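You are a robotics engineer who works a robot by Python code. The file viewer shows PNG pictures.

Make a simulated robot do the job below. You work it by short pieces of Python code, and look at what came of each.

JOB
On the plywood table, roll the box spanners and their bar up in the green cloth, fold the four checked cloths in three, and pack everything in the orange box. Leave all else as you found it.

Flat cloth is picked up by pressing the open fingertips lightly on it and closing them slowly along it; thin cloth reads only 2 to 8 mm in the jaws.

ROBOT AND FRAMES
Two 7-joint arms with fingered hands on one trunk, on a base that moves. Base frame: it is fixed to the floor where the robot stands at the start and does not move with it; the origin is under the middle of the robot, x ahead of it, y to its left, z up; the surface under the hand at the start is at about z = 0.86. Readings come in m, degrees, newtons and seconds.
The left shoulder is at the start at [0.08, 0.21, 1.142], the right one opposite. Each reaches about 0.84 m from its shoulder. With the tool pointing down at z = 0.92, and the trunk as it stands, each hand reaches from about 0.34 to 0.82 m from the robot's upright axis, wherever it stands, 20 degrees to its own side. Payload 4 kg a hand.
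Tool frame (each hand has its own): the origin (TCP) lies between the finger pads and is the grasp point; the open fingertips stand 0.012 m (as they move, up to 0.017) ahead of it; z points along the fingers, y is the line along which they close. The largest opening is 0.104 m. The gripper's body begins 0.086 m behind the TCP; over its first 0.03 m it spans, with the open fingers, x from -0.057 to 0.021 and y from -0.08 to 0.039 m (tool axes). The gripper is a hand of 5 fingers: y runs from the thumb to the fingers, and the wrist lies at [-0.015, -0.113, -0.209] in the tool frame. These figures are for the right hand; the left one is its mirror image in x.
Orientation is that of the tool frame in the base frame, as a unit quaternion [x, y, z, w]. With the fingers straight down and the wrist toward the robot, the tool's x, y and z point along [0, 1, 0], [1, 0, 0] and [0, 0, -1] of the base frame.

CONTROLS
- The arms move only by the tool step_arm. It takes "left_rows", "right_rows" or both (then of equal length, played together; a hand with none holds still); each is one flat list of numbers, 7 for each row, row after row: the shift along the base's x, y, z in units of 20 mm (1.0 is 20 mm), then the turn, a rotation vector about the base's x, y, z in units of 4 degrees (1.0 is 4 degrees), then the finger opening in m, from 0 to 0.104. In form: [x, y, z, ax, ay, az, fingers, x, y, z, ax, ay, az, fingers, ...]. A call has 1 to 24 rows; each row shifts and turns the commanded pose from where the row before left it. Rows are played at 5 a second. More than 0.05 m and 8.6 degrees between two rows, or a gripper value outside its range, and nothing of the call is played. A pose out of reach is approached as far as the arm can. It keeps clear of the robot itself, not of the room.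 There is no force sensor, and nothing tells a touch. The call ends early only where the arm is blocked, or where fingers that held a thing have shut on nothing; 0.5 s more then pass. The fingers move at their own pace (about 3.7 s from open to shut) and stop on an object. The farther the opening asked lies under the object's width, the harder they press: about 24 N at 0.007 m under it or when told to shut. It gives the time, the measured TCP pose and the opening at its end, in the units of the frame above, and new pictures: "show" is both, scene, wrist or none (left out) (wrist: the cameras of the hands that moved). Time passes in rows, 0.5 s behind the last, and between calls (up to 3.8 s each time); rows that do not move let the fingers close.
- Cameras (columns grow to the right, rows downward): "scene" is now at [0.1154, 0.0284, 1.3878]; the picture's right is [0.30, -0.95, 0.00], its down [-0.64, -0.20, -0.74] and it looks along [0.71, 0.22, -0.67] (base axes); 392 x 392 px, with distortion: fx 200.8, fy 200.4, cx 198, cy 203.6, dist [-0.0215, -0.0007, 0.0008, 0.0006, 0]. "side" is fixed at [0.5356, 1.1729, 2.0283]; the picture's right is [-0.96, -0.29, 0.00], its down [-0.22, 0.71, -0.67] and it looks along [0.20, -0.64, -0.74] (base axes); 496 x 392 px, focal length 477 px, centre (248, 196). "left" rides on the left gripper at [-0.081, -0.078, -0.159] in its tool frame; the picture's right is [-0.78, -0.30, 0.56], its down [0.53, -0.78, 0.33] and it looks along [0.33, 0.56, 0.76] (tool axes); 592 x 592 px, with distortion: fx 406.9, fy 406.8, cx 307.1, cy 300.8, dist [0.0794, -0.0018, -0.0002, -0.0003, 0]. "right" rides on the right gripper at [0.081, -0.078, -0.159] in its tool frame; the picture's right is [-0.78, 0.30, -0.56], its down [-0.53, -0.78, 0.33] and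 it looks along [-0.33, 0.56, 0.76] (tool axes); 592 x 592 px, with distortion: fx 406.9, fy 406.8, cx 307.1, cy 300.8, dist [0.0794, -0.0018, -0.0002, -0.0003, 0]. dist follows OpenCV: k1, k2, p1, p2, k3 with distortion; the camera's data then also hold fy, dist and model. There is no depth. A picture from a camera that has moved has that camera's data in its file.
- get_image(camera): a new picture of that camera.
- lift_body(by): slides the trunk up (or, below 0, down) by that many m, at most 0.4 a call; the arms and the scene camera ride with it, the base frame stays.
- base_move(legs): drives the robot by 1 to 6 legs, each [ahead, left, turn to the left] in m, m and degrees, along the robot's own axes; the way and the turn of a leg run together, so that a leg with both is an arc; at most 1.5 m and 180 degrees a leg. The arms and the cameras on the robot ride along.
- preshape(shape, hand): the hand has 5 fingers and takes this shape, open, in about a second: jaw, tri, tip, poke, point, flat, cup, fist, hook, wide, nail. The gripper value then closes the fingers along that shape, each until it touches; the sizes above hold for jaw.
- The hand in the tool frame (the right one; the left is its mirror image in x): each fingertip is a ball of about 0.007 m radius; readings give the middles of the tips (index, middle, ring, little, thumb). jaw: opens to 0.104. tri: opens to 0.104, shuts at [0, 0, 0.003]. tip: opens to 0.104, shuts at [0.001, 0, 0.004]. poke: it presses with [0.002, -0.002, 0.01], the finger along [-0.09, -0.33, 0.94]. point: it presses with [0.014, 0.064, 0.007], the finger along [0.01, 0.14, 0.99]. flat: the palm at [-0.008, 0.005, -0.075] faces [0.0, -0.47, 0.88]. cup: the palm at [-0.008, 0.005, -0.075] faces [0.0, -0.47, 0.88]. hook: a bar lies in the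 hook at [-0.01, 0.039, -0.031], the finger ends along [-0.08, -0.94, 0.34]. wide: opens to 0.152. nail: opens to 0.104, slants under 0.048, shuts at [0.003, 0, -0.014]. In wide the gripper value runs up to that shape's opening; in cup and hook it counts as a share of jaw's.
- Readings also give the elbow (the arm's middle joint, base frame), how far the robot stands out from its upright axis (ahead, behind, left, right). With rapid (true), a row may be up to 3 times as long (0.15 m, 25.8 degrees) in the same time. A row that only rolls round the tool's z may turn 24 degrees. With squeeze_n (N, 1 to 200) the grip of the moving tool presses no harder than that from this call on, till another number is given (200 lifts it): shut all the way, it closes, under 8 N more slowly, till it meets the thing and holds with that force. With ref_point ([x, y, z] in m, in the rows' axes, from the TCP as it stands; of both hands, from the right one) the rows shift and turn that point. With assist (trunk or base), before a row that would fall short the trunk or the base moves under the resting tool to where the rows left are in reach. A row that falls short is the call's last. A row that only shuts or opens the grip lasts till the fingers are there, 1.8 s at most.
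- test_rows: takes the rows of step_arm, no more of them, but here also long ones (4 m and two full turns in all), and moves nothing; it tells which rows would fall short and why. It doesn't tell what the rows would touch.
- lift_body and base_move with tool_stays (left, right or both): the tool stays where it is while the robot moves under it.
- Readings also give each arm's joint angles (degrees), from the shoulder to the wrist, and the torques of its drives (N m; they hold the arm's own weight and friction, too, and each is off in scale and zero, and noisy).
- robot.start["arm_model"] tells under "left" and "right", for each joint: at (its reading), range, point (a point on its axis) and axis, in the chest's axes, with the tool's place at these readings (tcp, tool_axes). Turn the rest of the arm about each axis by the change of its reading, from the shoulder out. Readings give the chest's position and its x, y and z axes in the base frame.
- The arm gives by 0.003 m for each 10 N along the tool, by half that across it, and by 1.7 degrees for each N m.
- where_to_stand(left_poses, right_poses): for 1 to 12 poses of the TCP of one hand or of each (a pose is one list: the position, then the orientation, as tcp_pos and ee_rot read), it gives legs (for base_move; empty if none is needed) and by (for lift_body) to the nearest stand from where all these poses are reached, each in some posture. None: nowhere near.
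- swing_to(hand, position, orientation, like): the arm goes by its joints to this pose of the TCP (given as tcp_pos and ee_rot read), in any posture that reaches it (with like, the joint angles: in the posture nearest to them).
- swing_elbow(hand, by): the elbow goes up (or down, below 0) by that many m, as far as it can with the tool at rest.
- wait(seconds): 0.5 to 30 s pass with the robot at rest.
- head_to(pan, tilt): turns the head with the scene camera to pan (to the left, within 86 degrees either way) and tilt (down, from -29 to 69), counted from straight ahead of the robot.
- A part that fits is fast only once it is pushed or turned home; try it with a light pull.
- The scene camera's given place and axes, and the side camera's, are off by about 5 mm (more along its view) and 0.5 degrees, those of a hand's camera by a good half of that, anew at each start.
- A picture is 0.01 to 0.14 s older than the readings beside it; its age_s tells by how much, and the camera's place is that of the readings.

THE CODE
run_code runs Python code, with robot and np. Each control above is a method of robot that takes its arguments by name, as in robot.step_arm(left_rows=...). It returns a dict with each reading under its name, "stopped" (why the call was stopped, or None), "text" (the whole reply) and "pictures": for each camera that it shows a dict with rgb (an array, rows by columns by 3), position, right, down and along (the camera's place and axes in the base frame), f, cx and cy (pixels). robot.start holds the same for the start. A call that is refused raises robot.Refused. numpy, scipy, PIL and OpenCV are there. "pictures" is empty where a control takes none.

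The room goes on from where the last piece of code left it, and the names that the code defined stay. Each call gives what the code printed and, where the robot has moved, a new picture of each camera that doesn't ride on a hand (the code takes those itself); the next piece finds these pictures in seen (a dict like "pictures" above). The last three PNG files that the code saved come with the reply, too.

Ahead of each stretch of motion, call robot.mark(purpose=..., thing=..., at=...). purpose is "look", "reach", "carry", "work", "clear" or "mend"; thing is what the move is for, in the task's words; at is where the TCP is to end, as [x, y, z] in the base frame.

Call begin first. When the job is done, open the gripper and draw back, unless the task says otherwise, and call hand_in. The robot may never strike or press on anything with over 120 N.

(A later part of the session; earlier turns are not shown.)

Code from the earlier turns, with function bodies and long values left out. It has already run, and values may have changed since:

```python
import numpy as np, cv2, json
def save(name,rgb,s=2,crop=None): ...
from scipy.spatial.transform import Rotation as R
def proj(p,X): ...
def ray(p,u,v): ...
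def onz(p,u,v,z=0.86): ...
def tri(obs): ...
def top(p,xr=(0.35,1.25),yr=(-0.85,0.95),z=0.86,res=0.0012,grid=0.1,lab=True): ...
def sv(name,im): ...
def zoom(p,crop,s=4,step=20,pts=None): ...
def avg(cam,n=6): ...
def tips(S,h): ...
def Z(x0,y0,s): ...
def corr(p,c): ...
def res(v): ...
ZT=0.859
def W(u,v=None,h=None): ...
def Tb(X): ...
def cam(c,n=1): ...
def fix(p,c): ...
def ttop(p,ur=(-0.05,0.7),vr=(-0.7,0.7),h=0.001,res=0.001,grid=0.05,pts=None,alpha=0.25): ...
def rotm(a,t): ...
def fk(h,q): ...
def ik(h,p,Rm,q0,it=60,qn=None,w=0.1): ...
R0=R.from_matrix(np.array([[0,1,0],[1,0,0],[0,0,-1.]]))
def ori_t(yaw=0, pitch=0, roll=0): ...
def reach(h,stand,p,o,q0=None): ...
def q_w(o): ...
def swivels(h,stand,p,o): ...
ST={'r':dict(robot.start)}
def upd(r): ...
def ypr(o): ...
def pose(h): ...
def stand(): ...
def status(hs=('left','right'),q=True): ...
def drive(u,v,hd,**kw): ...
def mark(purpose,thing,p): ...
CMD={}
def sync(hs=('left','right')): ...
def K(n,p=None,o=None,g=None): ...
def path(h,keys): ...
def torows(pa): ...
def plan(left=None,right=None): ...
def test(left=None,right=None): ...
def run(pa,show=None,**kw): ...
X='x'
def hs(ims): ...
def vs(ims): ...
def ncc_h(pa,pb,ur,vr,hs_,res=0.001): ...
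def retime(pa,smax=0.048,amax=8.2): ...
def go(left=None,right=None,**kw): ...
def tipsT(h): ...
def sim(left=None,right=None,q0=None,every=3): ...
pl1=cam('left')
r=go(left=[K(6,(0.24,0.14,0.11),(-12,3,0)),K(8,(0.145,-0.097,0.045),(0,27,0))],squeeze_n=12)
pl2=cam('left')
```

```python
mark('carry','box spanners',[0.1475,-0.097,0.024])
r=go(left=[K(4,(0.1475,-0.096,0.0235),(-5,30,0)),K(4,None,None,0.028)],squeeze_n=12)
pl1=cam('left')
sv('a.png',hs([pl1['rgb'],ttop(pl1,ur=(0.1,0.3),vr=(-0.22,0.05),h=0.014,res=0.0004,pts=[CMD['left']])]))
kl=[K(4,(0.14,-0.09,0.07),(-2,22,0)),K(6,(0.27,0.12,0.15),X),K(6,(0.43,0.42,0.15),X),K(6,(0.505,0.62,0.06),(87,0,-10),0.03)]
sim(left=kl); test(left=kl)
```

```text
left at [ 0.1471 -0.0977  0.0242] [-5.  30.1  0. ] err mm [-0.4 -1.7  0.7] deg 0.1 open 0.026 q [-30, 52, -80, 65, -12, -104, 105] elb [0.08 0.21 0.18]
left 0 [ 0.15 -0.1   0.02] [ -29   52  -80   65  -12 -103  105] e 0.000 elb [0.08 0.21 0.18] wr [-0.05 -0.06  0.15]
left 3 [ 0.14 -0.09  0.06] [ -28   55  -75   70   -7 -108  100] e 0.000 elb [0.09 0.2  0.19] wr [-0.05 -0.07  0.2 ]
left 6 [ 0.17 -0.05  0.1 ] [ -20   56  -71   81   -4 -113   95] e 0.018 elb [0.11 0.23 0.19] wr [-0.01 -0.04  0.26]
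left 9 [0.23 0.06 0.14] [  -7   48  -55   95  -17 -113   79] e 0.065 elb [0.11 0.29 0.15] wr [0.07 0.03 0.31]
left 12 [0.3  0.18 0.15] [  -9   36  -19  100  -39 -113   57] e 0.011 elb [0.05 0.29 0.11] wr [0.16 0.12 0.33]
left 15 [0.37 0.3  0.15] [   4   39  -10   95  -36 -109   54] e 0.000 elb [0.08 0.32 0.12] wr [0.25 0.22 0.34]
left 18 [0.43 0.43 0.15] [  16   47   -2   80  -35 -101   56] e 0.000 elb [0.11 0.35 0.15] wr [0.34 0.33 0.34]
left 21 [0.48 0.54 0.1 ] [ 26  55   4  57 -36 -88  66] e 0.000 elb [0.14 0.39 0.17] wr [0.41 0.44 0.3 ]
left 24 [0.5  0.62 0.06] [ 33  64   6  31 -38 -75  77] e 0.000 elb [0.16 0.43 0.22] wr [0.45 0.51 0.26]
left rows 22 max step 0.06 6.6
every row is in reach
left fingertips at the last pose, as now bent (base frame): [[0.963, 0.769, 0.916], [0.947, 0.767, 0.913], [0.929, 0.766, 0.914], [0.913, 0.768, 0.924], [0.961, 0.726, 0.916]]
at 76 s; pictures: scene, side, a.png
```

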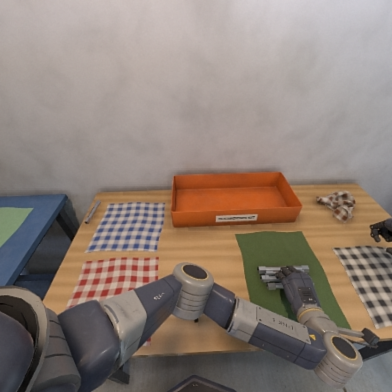

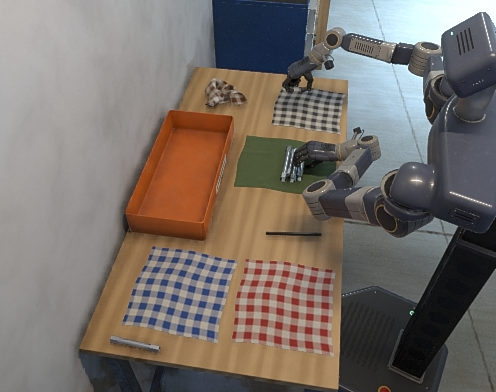

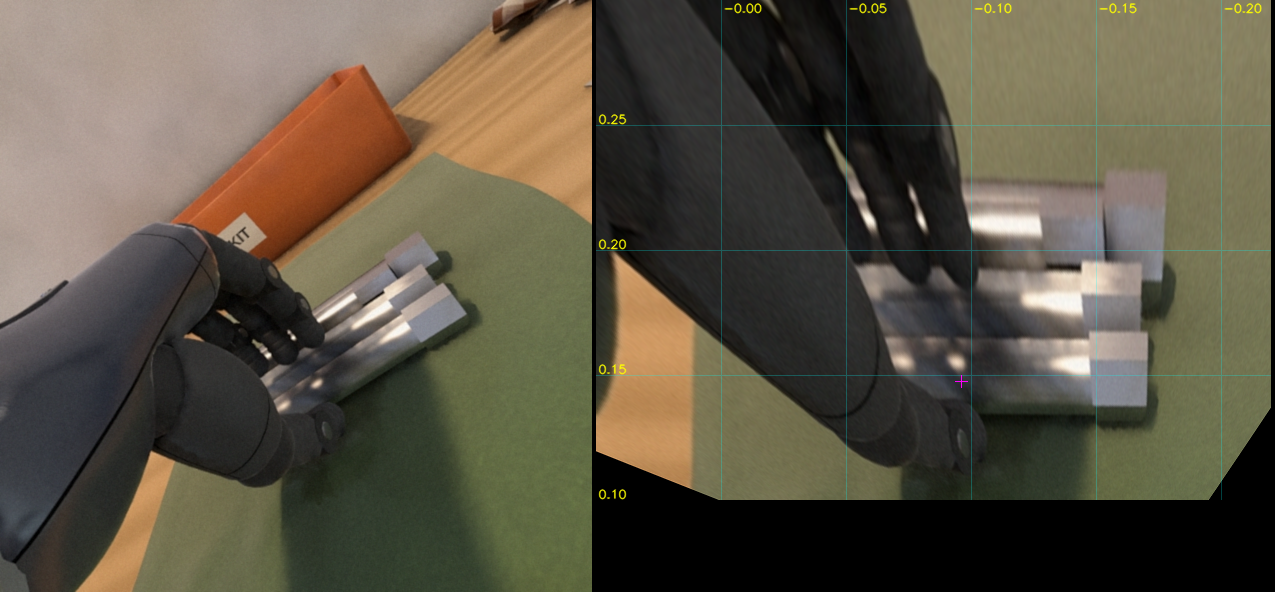

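```python
mark('reach','box spanners',[0.505,0.62,0.05])
kl=[K(4,(0.143,-0.09,0.07),(-6,22,0)),K(6,(0.27,0.12,0.13),(0,8,0)),K(7,(0.43,0.42,0.13),X),K(7,(0.512,0.62,0.05),(87,0,-10),0.03)]
r=go(left=kl)
pl1=cam('left')
sv('a.png',hs([pl1['rgb'],ttop(pl1,ur=(0.42,0.64),vr=(0.5,0.7),h=0.009,res=0.0004,pts=[CMD['left']])]))
sv('b.png',hs([ttop(cam('scene',3),ur=(0.1,0.3),vr=(-0.25,0.05),h=0.014,res=0.0005),ttop(cam('side',3),ur=(0.1,0.3),vr=(-0.25,0.05),h=0.014,res=0.0005)]))
print(tipsT('left').round(4))
```

```text
left at [0.5119 0.6198 0.0502] [ 87.2   0.1 -10.1] err mm [-0.1 -0.2  0.2] deg 0.2 open 0.0278 q [45, 68, -44, 30, 3, -78, 90] elb [0.15 0.5  0.24]
[[0.5189 0.641  0.0464]
 [0.503  0.6406 0.0446]
 [0.4857 0.6425 0.0451]
 [0.4694 0.6452 0.0547]
 [0.5118 0.5962 0.0476]]
at 82 s; pictures: scene, side, a.png, b.png
```

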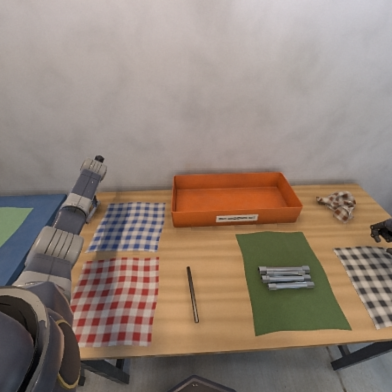

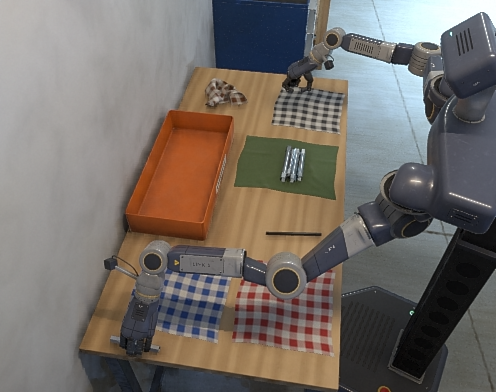

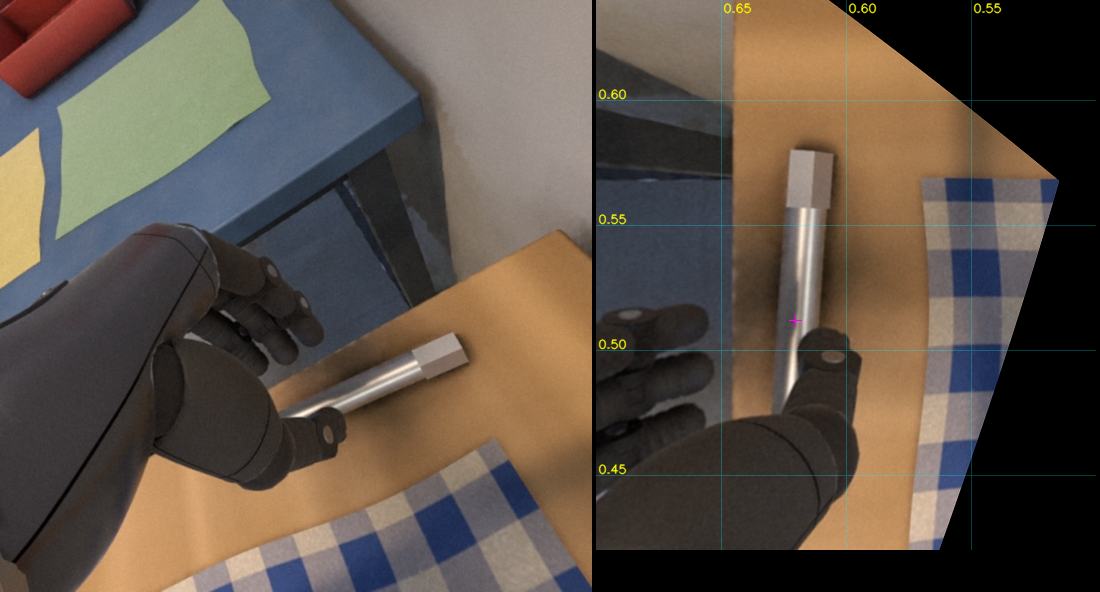

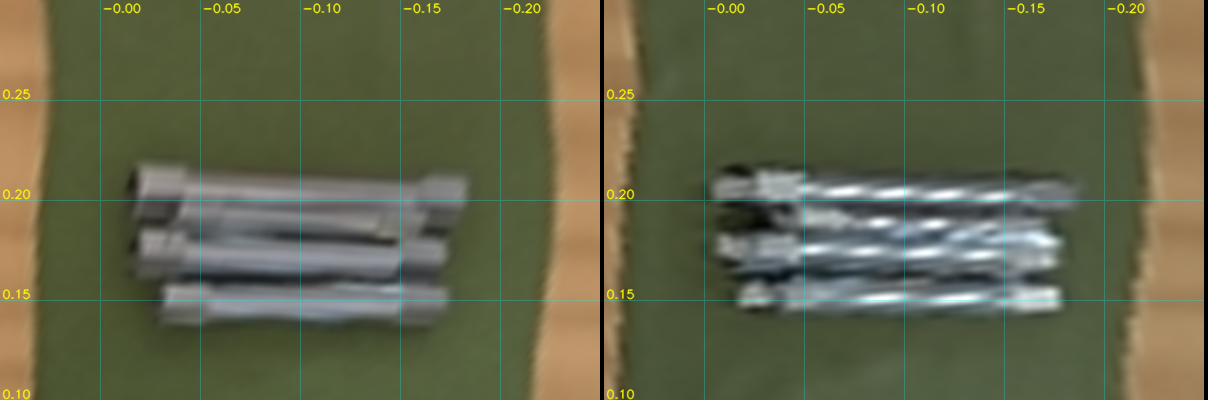

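```python
mark('reach','box spanners',[0.517,0.6185,0.0115])
r=go(left=[K(5,(0.517,0.6185,0.0115),(87.5,3,-9),0.028),K(5,None,None,0.0)],squeeze_n=12)
print(tipsT('left').round(4))
pl1=cam('left')
sv('a.png',pl1['rgb'])
kl=[K(3,(0.51,0.615,0.045)),K(5,(0.42,0.44,0.12),X),K(7,(0.27,0.12,0.12),(0,5,0)),K(6,(0.162,-0.097,0.055),(0,10,0))]
test(left=kl)
```

```text
left at [0.5188 0.6186 0.0144] [87.6  3.1 -9.2] err mm [1.8 0.1 2.9] deg 0.3 open 0.0083 q [39, 68, -45, 19, 1, -71, 94] elb [0.16 0.48 0.24]
[[0.5266 0.6299 0.0113]
 [0.5097 0.6302 0.0095]
 [0.4921 0.6301 0.0113]
 [0.4762 0.6269 0.0199]
 [0.5187 0.6048 0.0102]]
left rows 21 max step 0.053 9.8
every row is in reach
left fingertips at the last pose, as now bent (base frame): [[0.729, -0.015, 0.911], [0.726, 0.003, 0.912], [0.723, 0.018, 0.916], [0.715, 0.032, 0.927], [0.703, -0.013, 0.909]]
at 85 s; pictures: scene, side, a.png
```

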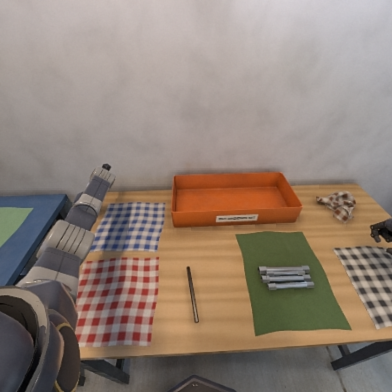

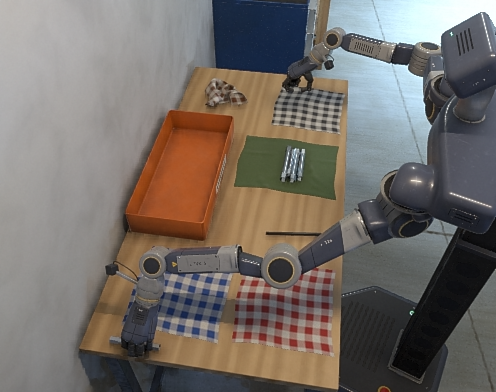

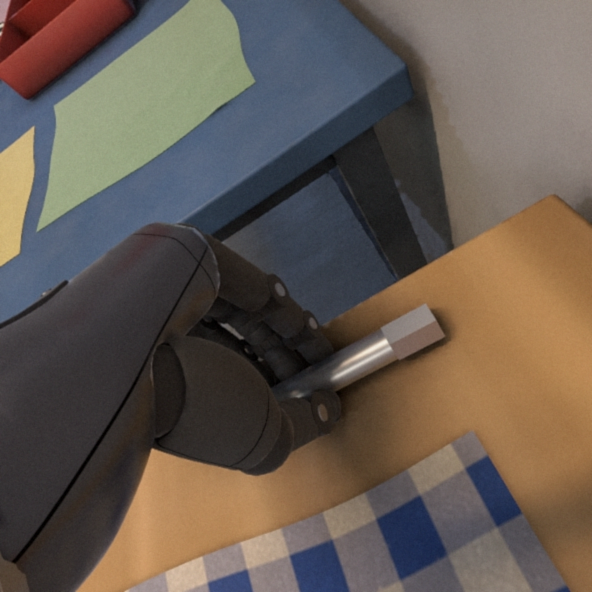

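```python
mark('carry','box spanners',[0.161,-0.097,0.052])
kl=[K(3,(0.51,0.615,0.045),(85,3,-9)),K(6,(0.41,0.43,0.11),X),K(7,(0.26,0.12,0.11),(2,5,-9)),K(6,(0.161,-0.097,0.052),(0,6,-9))]
r=go(left=kl,squeeze_n=12)
pl1=cam('left')
sv('a.png',hs([pl1['rgb'],ttop(pl1,ur=(0.1,0.3),vr=(-0.22,0.05),h=0.047,res=0.0004,pts=[CMD['left']])]))
sv('b.png',hs([ttop(cam('scene',3),ur=(0.1,0.3),vr=(-0.25,0.05),h=0.047,res=0.0005),ttop(cam('side',3),ur=(0.1,0.3),vr=(-0.25,0.05),h=0.047,res=0.0005)]))
print(tipsT('left').round(4))
```

```text
left at [ 0.1614 -0.0977  0.0524] [-0.1  6.2 -8.9] err mm [ 0.4 -0.7  0.4] deg 0.3 open 0.0083 q [-20, 54, -65, 75, 3, -99, 98] elb [0.1  0.24 0.18]
[[ 0.1718 -0.1036  0.0506]
 [ 0.1729 -0.0882  0.0482]
 [ 0.172  -0.0706  0.05  ]
 [ 0.1677 -0.0549  0.0585]
 [ 0.1472 -0.0991  0.0479]]
at 91 s; pictures: scene, side, a.png, b.png
```

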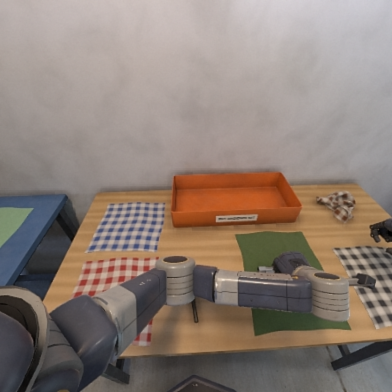

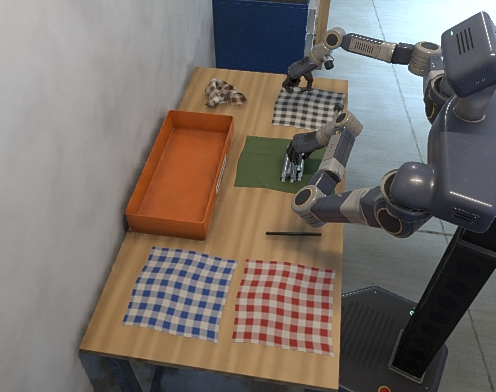

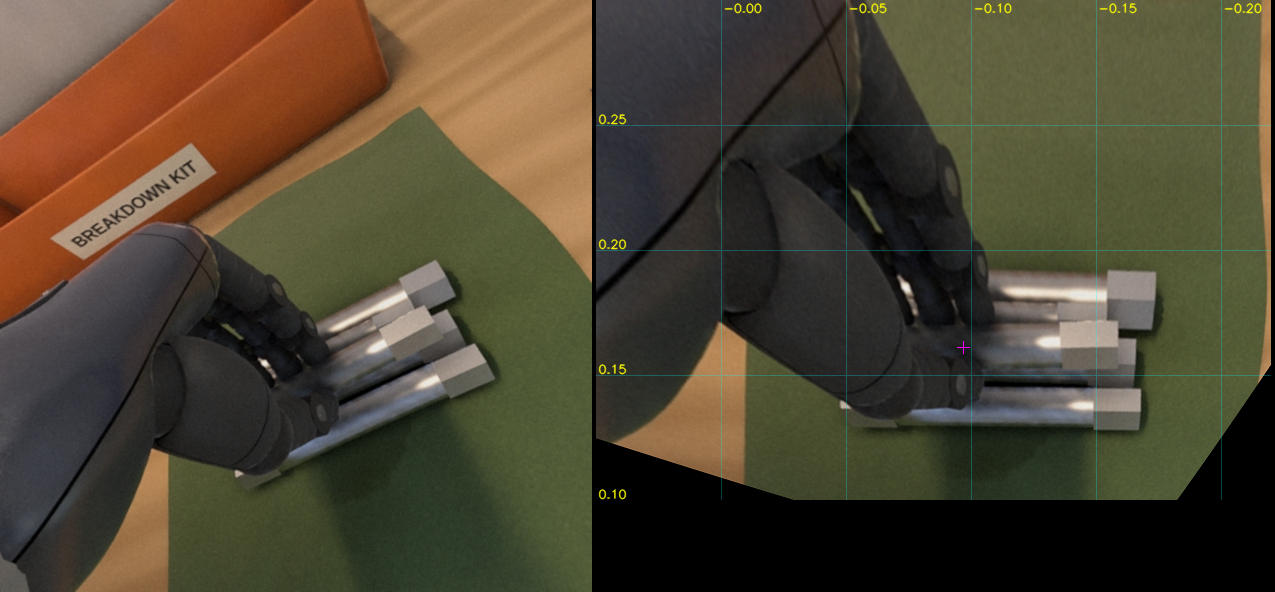

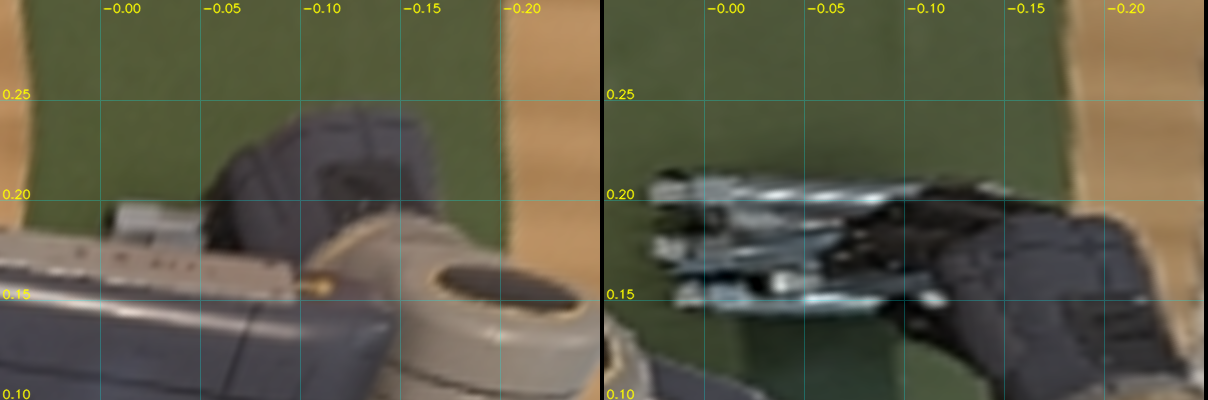

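```python
mark('carry','box spanners',[0.1625,-0.097,0.0345])
r=go(left=[K(4,(0.1625,-0.097,0.0345),(-1,5,-9)),K(4,None,None,0.025)],squeeze_n=12)
mark('reach','bar',[0.15,0.2025,0.02])
r=go(left=[K(3,(0.163,-0.09,0.07),(-3,5,-8)),K(6,(0.27,0.15,0.14),X),K(7,(0.33,0.46,0.16),(-10,0,0),0.04)],
     right=[K(7),K(4,(0.2,-0.24,0.11),X),K(7,(0.17,0.05,0.08),X),K(6,(0.1525,0.2025,0.015),(96.5,0,0),0.021)])
pr2=cam('right')
print(tipsT('right')[[0,4]].round(4))
sv('a.png',hs([pr2['rgb'],ttop(pr2,ur=(0.04,0.26),vr=(0.12,0.28),h=0.006,res=0.0003,grid=0.02,pts=tipsT('right')[[0,4]])]))
sv('b.png',hs([ttop(cam('scene',3),ur=(0.1,0.3),vr=(-0.25,0.05),h=0.014,res=0.0005),ttop(cam('side',3),ur=(0.1,0.3),vr=(-0.25,0.05),h=0.014,res=0.0005)]))
```

```text
left at [ 0.1628 -0.0979  0.035 ] [-1.2  5.3 -8.7] err mm [ 0.3 -0.9  0.5] deg 0.5 open 0.023 q [-20, 52, -66, 74, 3, -96, 97] elb [0.1  0.24 0.17]
left at [0.3302 0.4597 0.1601] [-10.1   0.2   0.1] err mm [ 0.2 -0.3  0.1] deg 0.3 open 0.0372 q [79, 51, -50, 106, 48, -93, 6] elb [0.01 0.58 0.17]
right at [0.152  0.2026 0.0154] [96.8 -0.1  0.1] err mm [-0.5  0.1  0.4] deg 0.3 open 0.02 q [5, 70, -94, 77, 100, -57, -54] elb [ 0.02 -0.16  0.26]
[[0.1471 0.2198 0.0283]
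 [0.1511 0.1843 0.0305]]
at 100 s; pictures: scene, side, a.png, b.png
```

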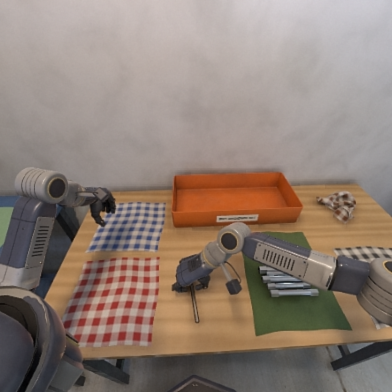

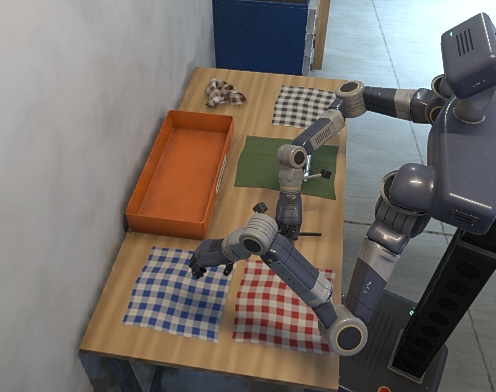

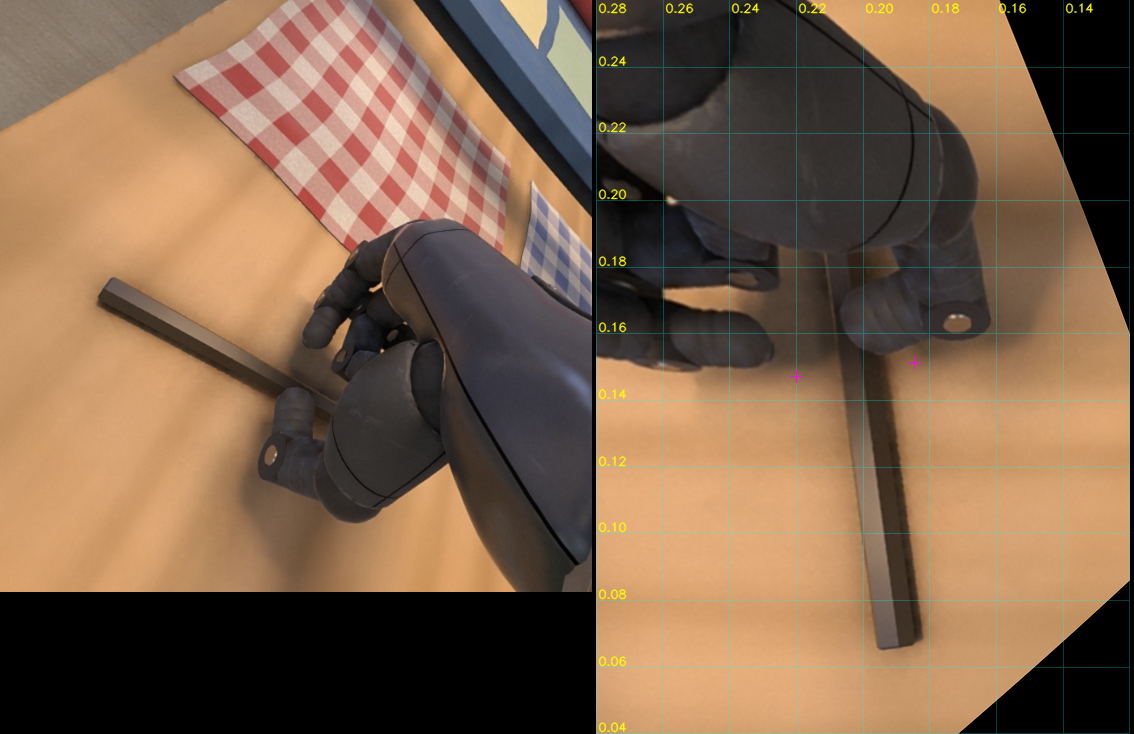

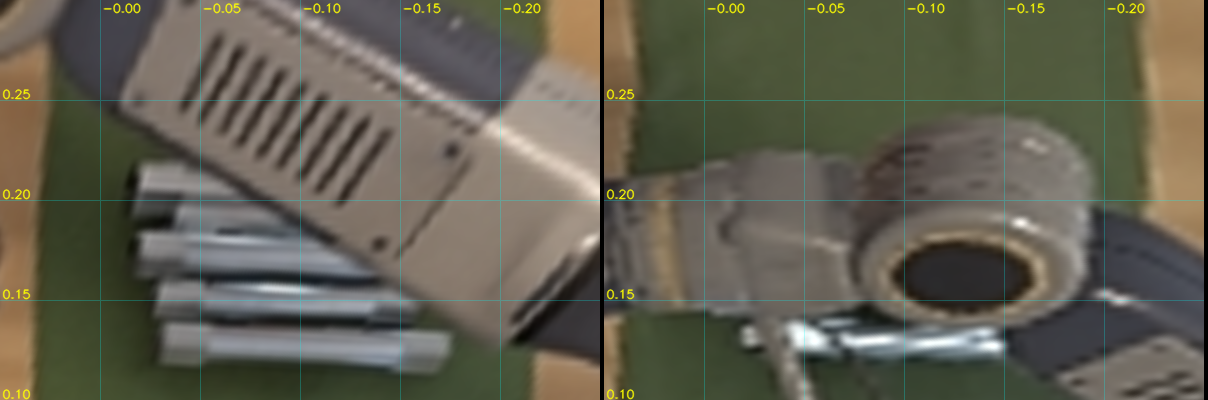

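```python
mark('reach','bar',[0.154,0.2012,-0.0085])
r=go(right=[K(5,(0.154,0.2012,-0.0085),(97,0,0))])
r=go(right=[K(1,None,None,0.0)],squeeze_n=8)
print(tipsT('right')[[0,4]].round(4))
pr1=cam('right')
mark('carry','bar',[0.188,-0.1,0.03])
r=go(right=[K(3,(0.154,0.2012,0.013))],squeeze_n=8)
pr2=cam('right')
sv('a.png',hs([pr1['rgb'],pr2['rgb']]))
```

```text
right at [ 0.1533  0.2024 -0.006 ] [96.8 -0.   0. ] err mm [-0.7  1.2  2.5] deg 0.2 open 0.0205 q [5, 67, -94, 74, 99, -56, -56] elb [ 0.01 -0.16  0.25]
right at [ 0.1537  0.202  -0.0066] [97.1  0.2  0.1] err mm [-0.3  0.8  1.9] deg 0.3 open 0.0085 q [5, 67, -94, 74, 99, -56, -57] elb [ 0.01 -0.15  0.25]
[[0.1489 0.2094 0.0082]
 [0.1523 0.1859 0.0096]]
right at [0.1535 0.2012 0.0134] [97.1  0.   0.1] err mm [-0.5  0.   0.4] deg 0.2 open 0.0025 q [5, 70, -94, 76, 101, -57, -55] elb [ 0.02 -0.16  0.26]
at 105 s; pictures: scene, side, a.png
```

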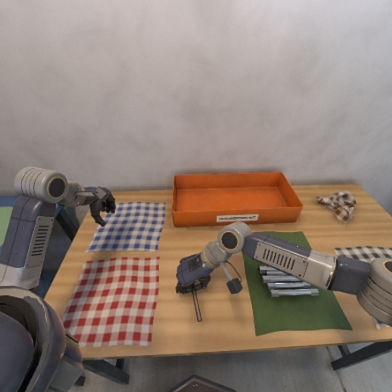

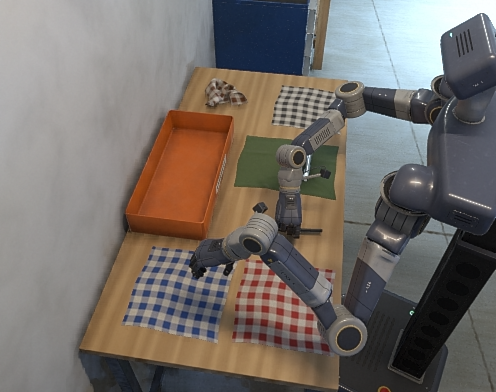

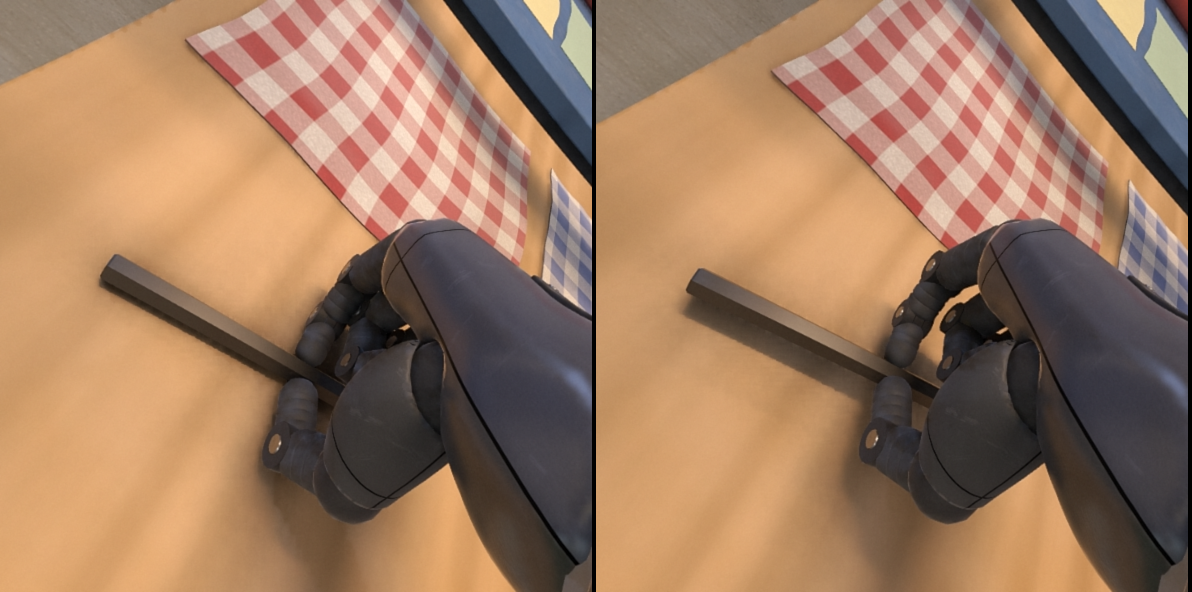

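```python
print(tipsT('right')[[0,4]].round(4))
r=go(right=[K(4,(0.16,0.15,0.032),X),K(6,(0.18,-0.04,0.038),X),K(4,(0.188,-0.1,0.031),(-2,0,0))],squeeze_n=8)
pr2=cam('right')
print(tipsT('right')[[0,4]].round(4))
sv('a.png',hs([pr2['rgb'],ttop(pr2,ur=(0.08,0.28),vr=(-0.22,0.05),h=0.02,res=0.0004,pts=[CMD['right']])]))
```

```text
[[0.1464 0.2066 0.0262]
 [0.1529 0.1871 0.027 ]]
right at [ 0.1876 -0.1001  0.0308] [-1.8 -0.2 -0.2] err mm [-0.4 -0.1 -0.2] deg 0.3 open 0.0025 q [53, 69, -101, 104, 41, -57, 45] elb [-0.16 -0.3   0.26]
[[ 0.194  -0.0938  0.0436]
 [ 0.1745 -0.0952  0.0445]]
at 109 s; pictures: scene, side, a.png
```

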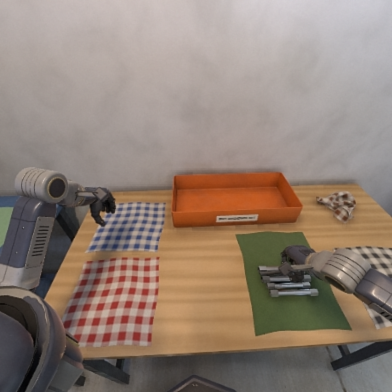

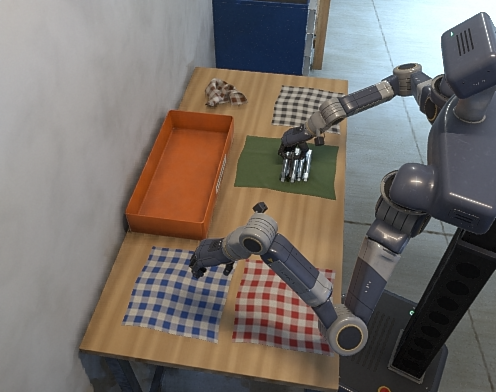

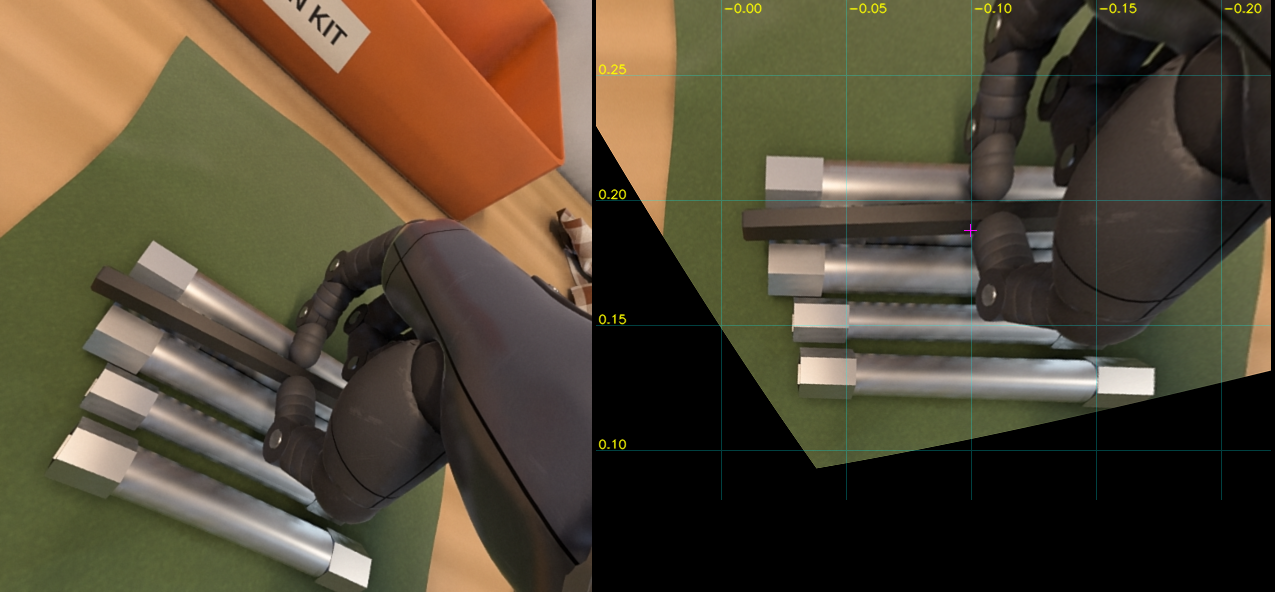

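```python
r=go(right=[K(3,(0.1905,-0.1,0.0195),(-2.5,0,0)),K(4,None,None,0.022)],squeeze_n=8)
mark('clear','bar',[0.16,-0.2,0.11])
r=go(right=[K(3,(0.19,-0.105,0.055)),K(5,(0.16,-0.22,0.12),(-15,0,0))])
pr2=cam('right')
sv('a.png',hs([pr2['rgb'],ttop(pr2,ur=(0.08,0.28),vr=(-0.22,0.05),h=0.014,res=0.0004)]))
sv('b.png',hs([ttop(cam('scene',3),ur=(0.0,0.4),vr=(-0.25,0.05),h=0.014,res=0.0005),ttop(cam('side',3),ur=(0.0,0.4),vr=(-0.25,0.05),h=0.014,res=0.0005)]))
```

```text
right at [ 0.1897 -0.1001  0.0192] [-2.3 -0.2 -0.2] err mm [-0.8 -0.1 -0.3] deg 0.3 open 0.022 q [52, 67, -102, 102, 39, -56, 46] elb [-0.16 -0.29  0.25]
right at [ 0.1591 -0.2201  0.12  ] [-14.8  -0.    0.2] err mm [-0.9 -0.1  0. ] deg 0.3 open 0.022 q [67, 80, -90, 106, 59, -62, 38] elb [-0.23 -0.32  0.31]
at 113 s; pictures: scene, side, a.png, b.png
```

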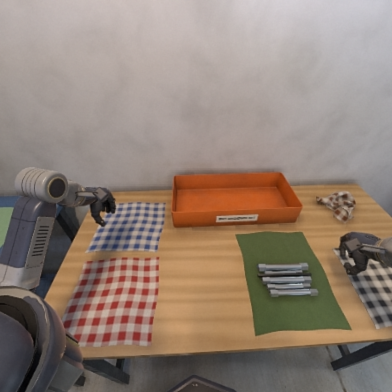

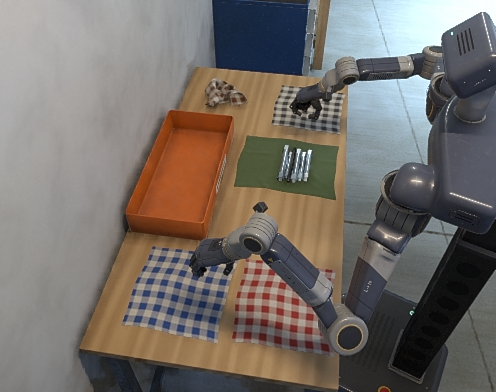

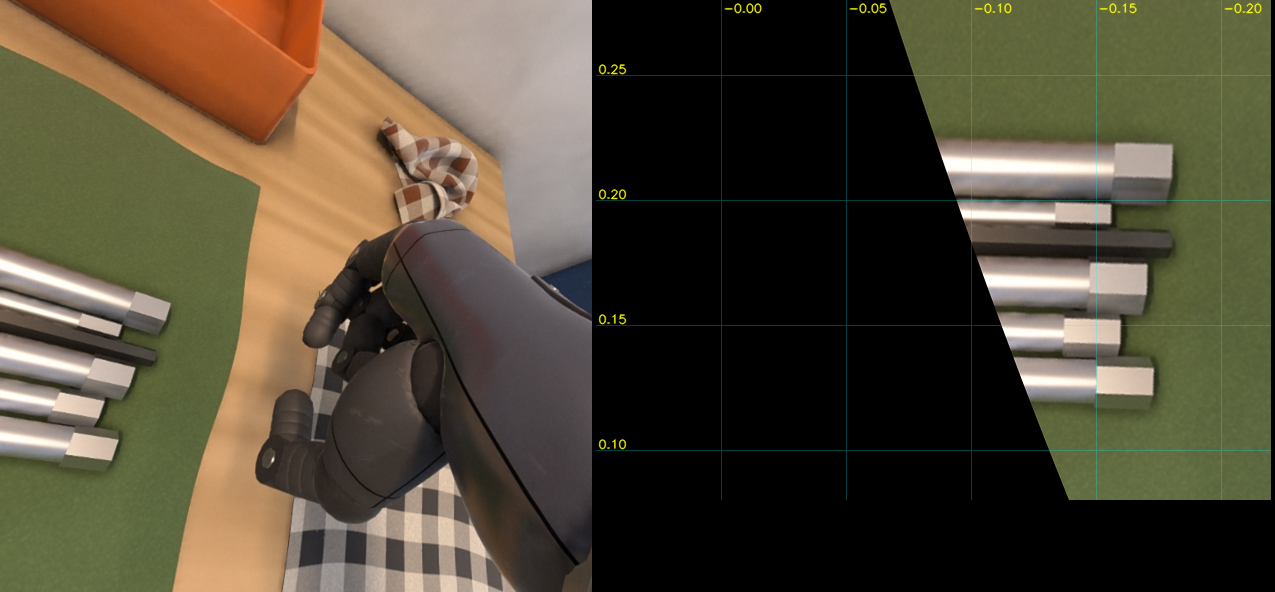

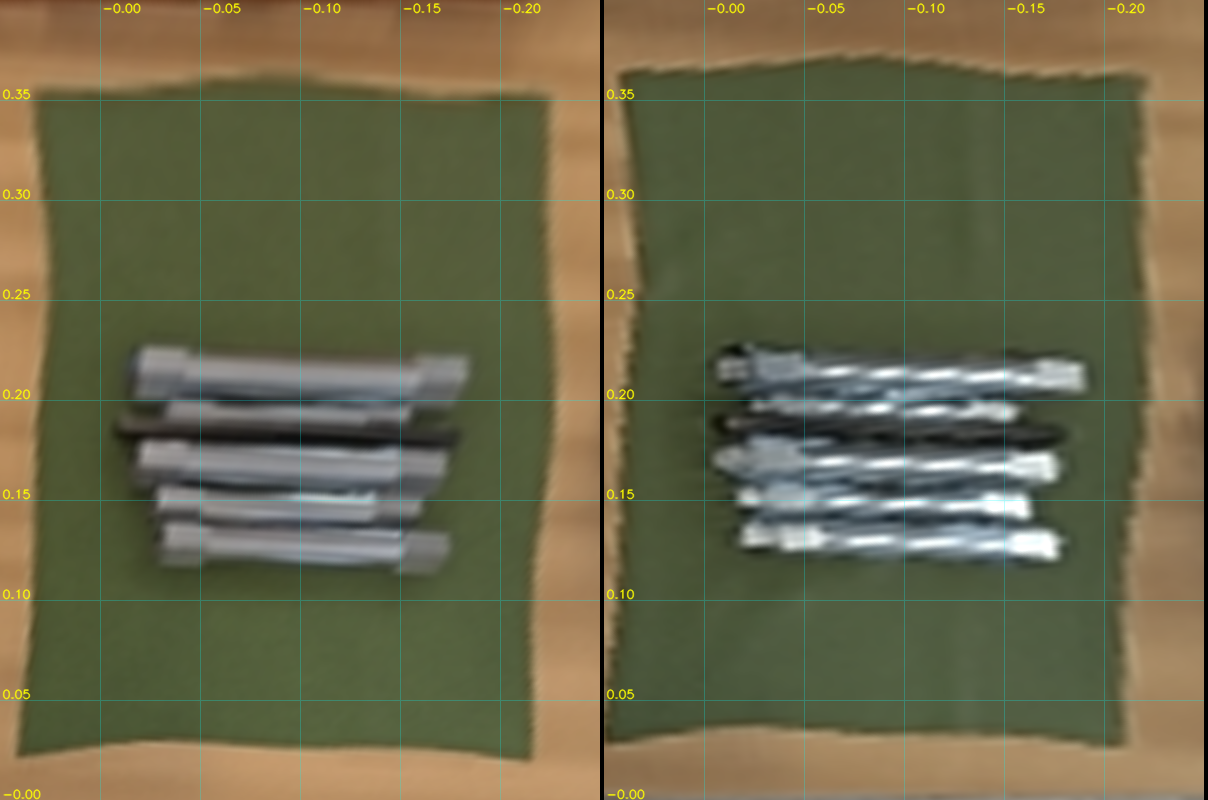

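```python
def o2(h,pitch=0,toe=0,roll=0):
    s=-1 if h=='left' else 1
    return ypr(R.from_euler('y',-pitch,degrees=True)*R.from_euler('z',s*toe,degrees=True)*R.from_euler('x',s*roll,degrees=True)*R0)
for lift in (0.08,0.14):
  st=(-0.37,-0.097,0,lift)
  print(lift)
  for nm,p,o in [('near',(0.055,-0.197,0.012),o2('right',2,5,5)),('top',(0.15,-0.197,0.11),o2('right',-15,5,5)),('end',(0.27,-0.197,0.03),o2('right',-40,5,5)),('far',(0.345,-0.197,0.012),o2('right',0,5,5)),('mid-45',(0.25,-0.097,0.03),o2('right',-45)),('mid+35',(0.2,-0.097,0.03),o2('right',35))]:
    print(nm,swivels('right',st,p,ori_t(*o)))
```

```text
0.08
near [([63, 32, -100, 116, 9, -76, 45], [-0.24, -0.46, 0.11]), ([65, 26, -98, 116, 7, -77, 40], [-0.25, -0.44, 0.09])]
top [([32, 68, -72, 90, 55, -87, 47], [-0.07, -0.47, 0.25]), ([27, 58, -58, 90, 44, -96, 40], [-0.08, -0.44, 0.19])]
end []
far [([12, 69, -75, 40, 53, -47, 28], [-0.03, -0.39, 0.25]), ([10, 63, -56, 40, 39, -52, 22], [-0.04, -0.37, 0.22])]
mid-45 []
mid+35 [([20, 41, -91, 86, -31, -68, 86], [-0.11, -0.4, 0.14]), ([18, 31, -78, 86, -38, -62, 77], [-0.16, -0.37, 0.1])]
0.14
near [([71, 30, -112, 109, 4, -64, 48], [-0.26, -0.46, 0.17]), ([71, 30, -112, 109, 4, -64, 47], [-0.26, -0.46, 0.17])]
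top [([34, 61, -76, 88, 49, -81, 45], [-0.09, -0.47, 0.27]), ([29, 50, -62, 88, 38, -89, 37], [-0.1, -0.43, 0.22])]
end []
far [([8, 65, -77, 30, 55, -38, 25], [-0.03, -0.37, 0.29]), ([6, 60, -56, 30, 40, -42, 19], [-0.04, -0.35, 0.26])]
mid-45 []
mid+35 [([18, 40, -96, 77, -35, -65, 97], [-0.11, -0.39, 0.19]), ([19, 30, -84, 77, -43, -59, 89], [-0.16, -0.38, 0.16])]
at 113 s; pictures: none, as the robot has not moved
```

```python
for su,lift in ((-0.31,0.14),(-0.29,0.16)):
  st=(su,-0.097,0,lift)
  print(st)
  for nm,p,o in [('near',(0.055,-0.197,0.012),o2('right',2,5,5)),('top',(0.15,-0.197,0.11),o2('right',-15,5,5)),('end',(0.27,-0.197,0.03),o2('right',-35,5,5)),('far',(0.345,-0.197,0.012),o2('right',0,5,5)),('back',(0.12,-0.197,0.03),o2('right',35,5,5)),('mid-35',(0.25,-0.097,0.03),o2('right',-35)),('mid+35',(0.2,-0.097,0.03),o2('right',35))]:
    print(nm,swivels('right',st,p,ori_t(*o)))
```

```text
(-0.31, -0.097, 0, 0.14)
near [([79, 37, -131, 117, -3, -66, 62], [-0.21, -0.5, 0.19]), ([77, 39, -130, 117, -3, -66, 64], [-0.2, -0.51, 0.2])]
top [([40, 54, -79, 102, 43, -87, 50], [-0.06, -0.48, 0.24]), ([35, 43, -66, 102, 33, -95, 40], [-0.08, -0.44, 0.2])]
end [([10, 67, -73, 36, 69, -77, 22], [0.03, -0.38, 0.3]), ([8, 62, -55, 36, 52, -81, 19], [0.02, -0.36, 0.27])]
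far [([21, 57, -78, 55, 39, -47, 38], [-0.01, -0.42, 0.26]), ([17, 50, -60, 55, 29, -51, 29], [-0.02, -0.39, 0.22])]
back [([65, 47, -143, 106, -51, -65, 107], [-0.14, -0.52, 0.23]), ([64, 47, -143, 106, -51, -65, 107], [-0.14, -0.52, 0.23])]
mid-35 [([-6, 69, -75, 31, 66, -78, 36], [0.05, -0.3, 0.31]), ([-8, 65, -56, 31, 48, -82, 33], [0.03, -0.29, 0.29])]
mid+35 [([26, 35, -104, 86, -40, -72, 96], [-0.08, -0.4, 0.18]), ([29, 26, -98, 86, -47, -66, 90], [-0.12, -0.39, 0.16])]
(-0.29, -0.097, 0, 0.16)
near [([82, 39, -139, 117, -9, -63, 68], [-0.2, -0.51, 0.22]), ([79, 41, -138, 117, -9, -63, 71], [-0.19, -0.51, 0.22])]
top [([43, 49, -82, 105, 38, -87, 49], [-0.06, -0.48, 0.24]), ([39, 37, -69, 105, 29, -94, 39], [-0.09, -0.43, 0.2])]
end [([14, 64, -75, 42, 67, -75, 25], [0.04, -0.39, 0.31]), ([11, 58, -57, 42, 51, -81, 22], [0.03, -0.37, 0.27])]
far [([23, 53, -79, 58, 34, -46, 40], [-0.0, -0.42, 0.26]), ([20, 45, -61, 58, 25, -50, 30], [-0.02, -0.39, 0.23])]
back []
mid-35 [([-3, 66, -76, 37, 64, -77, 40], [0.06, -0.31, 0.32]), ([-5, 61, -58, 37, 47, -82, 37], [0.04, -0.3, 0.29])]
mid+35 [([26, 34, -110, 85, -42, -74, 101], [-0.07, -0.4, 0.2]), ([30, -1, -74, 85, -70, -45, 79], [-0.23, -0.32, 0.14])]
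at 113 s; pictures: none, as the robot has not moved
```

```python
mark('reach','green cloth',[0.055,-0.197,0.05])
r=upd(robot.lift_body(by=0.06))
r=drive(-0.32,-0.097,0)
r=upd(robot.head_to(pan=0,tilt=55))
r=upd(robot.preshape(shape='jaw',hand='right'))
status(); sync(); CMD['right'][6]=0.1
ps=cam('scene',3)
sv('a.png',ttop(ps,ur=(-0.02,0.7),vr=(-0.65,0.65),h=0.002))
kl=[K(13,(0.055,0.002,0.045),o2('left',2,5,4),0.036)]
kr=[K(13,(0.052,-0.192,0.045),o2('right',2,5,4),0.036)]
test(kl,kr)
```

```text
left [0.126  0.3439 0.2209] [10.   0.1  0.1] open 0.0372 elb [-0.21  0.35  0.23] ('q', [79.0, 51.6, -50.2, 105.8, 47.7, -93.7, 5.8], 'tq', [0.12, 10.46, 3.52, 3.61, -0.05, 0.92, -0.05])
right [ 0.1981 -0.3521  0.1798] [ 5.2 -0.2  0. ] open 0.0963 elb [-0.14 -0.58  0.38] ('q', [67.0, 80.8, -90.1, 105.6, 59.0, -62.1, 38.6], 'tq', [-0.53, 10.43, 6.47, 1.95, -0.65, 0.77, -0.07])
t 118.8 stand [-0.313 -0.091  0.4    0.14 ] stopped None
left rows 13 max step 0.041 1.6
right rows 13 max step 0.026 0.5
every row is in reach
left fingertips at the last pose, as now bent (base frame): [[0.624, 0.07, 0.9], [0.623, 0.087, 0.9], [0.622, 0.104, 0.903], [0.624, 0.12, 0.914], [0.568, 0.074, 0.9]]
right fingertips at the last pose, as now bent (base frame): [[0.674, -0.099, 0.904], [0.678, -0.116, 0.902], [0.68, -0.132, 0.904], [0.679, -0.151, 0.919], [0.562, -0.131, 0.9]]
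at 119 s; pictures: scene, side, a.png
```

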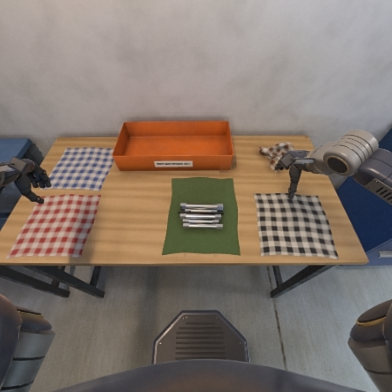

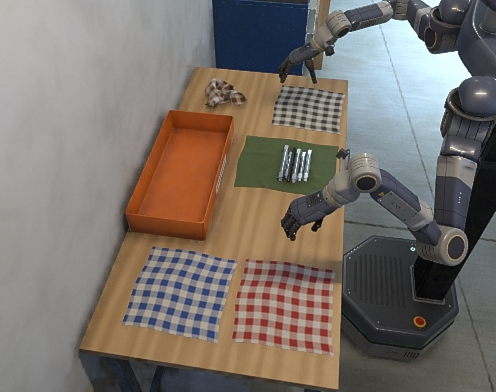

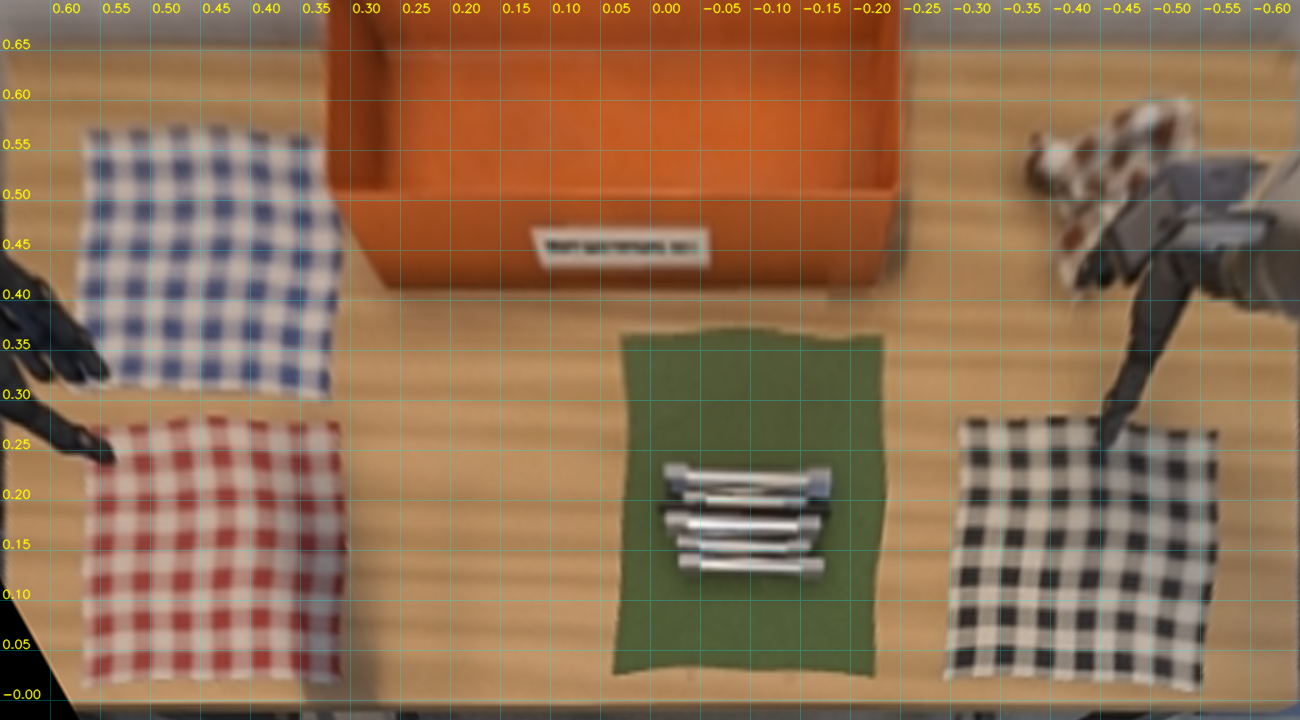

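```python
mark('reach','green cloth',[0.06,-0.193,0.03])
r=go(left=[K(14,(0.06,0.004,0.028),o2('left',1.5,5,4),0.036)],right=[K(14,(0.058,-0.193,0.028),o2('right',1.5,5,4),0.036)])
print(tipsT('left').round(4)); print(tipsT('right').round(4))
def wr(ur,vr,h=0.003,res=0.0005,name='a.png',tip=True):
    pl,pr=cam('left'),cam('right')
    sv(name,hs([pl['rgb'],pr['rgb']]))
    pts=np.vstack([tipsT('left')[[0,1,4]],tipsT('right')[[0,1,4]]]) if tip else None
    sv('b.png',hs([ttop(pl,ur,vr,h,res,pts=pts),ttop(pr,ur,vr,h,res,pts=pts)]))
    return pl,pr
pl,pr=wr((-0.02,0.25),(-0.26,0.07))
```

```text
left at [0.0593 0.0056 0.0279] [-5.1  1.4 -3.8] err mm [-0.7  1.6 -0.1] deg 0.2 open 0.034 q [86, 28, -128, 119, -3, -70, 48] elb [-0.24  0.27  0.16]
right at [ 0.058  -0.1929  0.0283] [5.  1.7 3.6] err mm [-0.   0.1  0.3] deg 0.4 open 0.0362 q [65, 49, -125, 120, 2, -70, 74] elb [-0.15 -0.52  0.23]
[[ 0.0838 -0.0034  0.0234]
 [ 0.085   0.0138  0.0243]
 [ 0.0878  0.0295  0.0271]
 [ 0.0907  0.0457  0.0375]
 [ 0.0339  0.007   0.0243]]
[[ 0.0818 -0.1851  0.025 ]
 [ 0.0834 -0.2012  0.0239]
 [ 0.0859 -0.2178  0.0274]
 [ 0.0889 -0.2338  0.0383]
 [ 0.0321 -0.1953  0.0244]]
at 123 s; pictures: scene, side, a.png, b.png
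```

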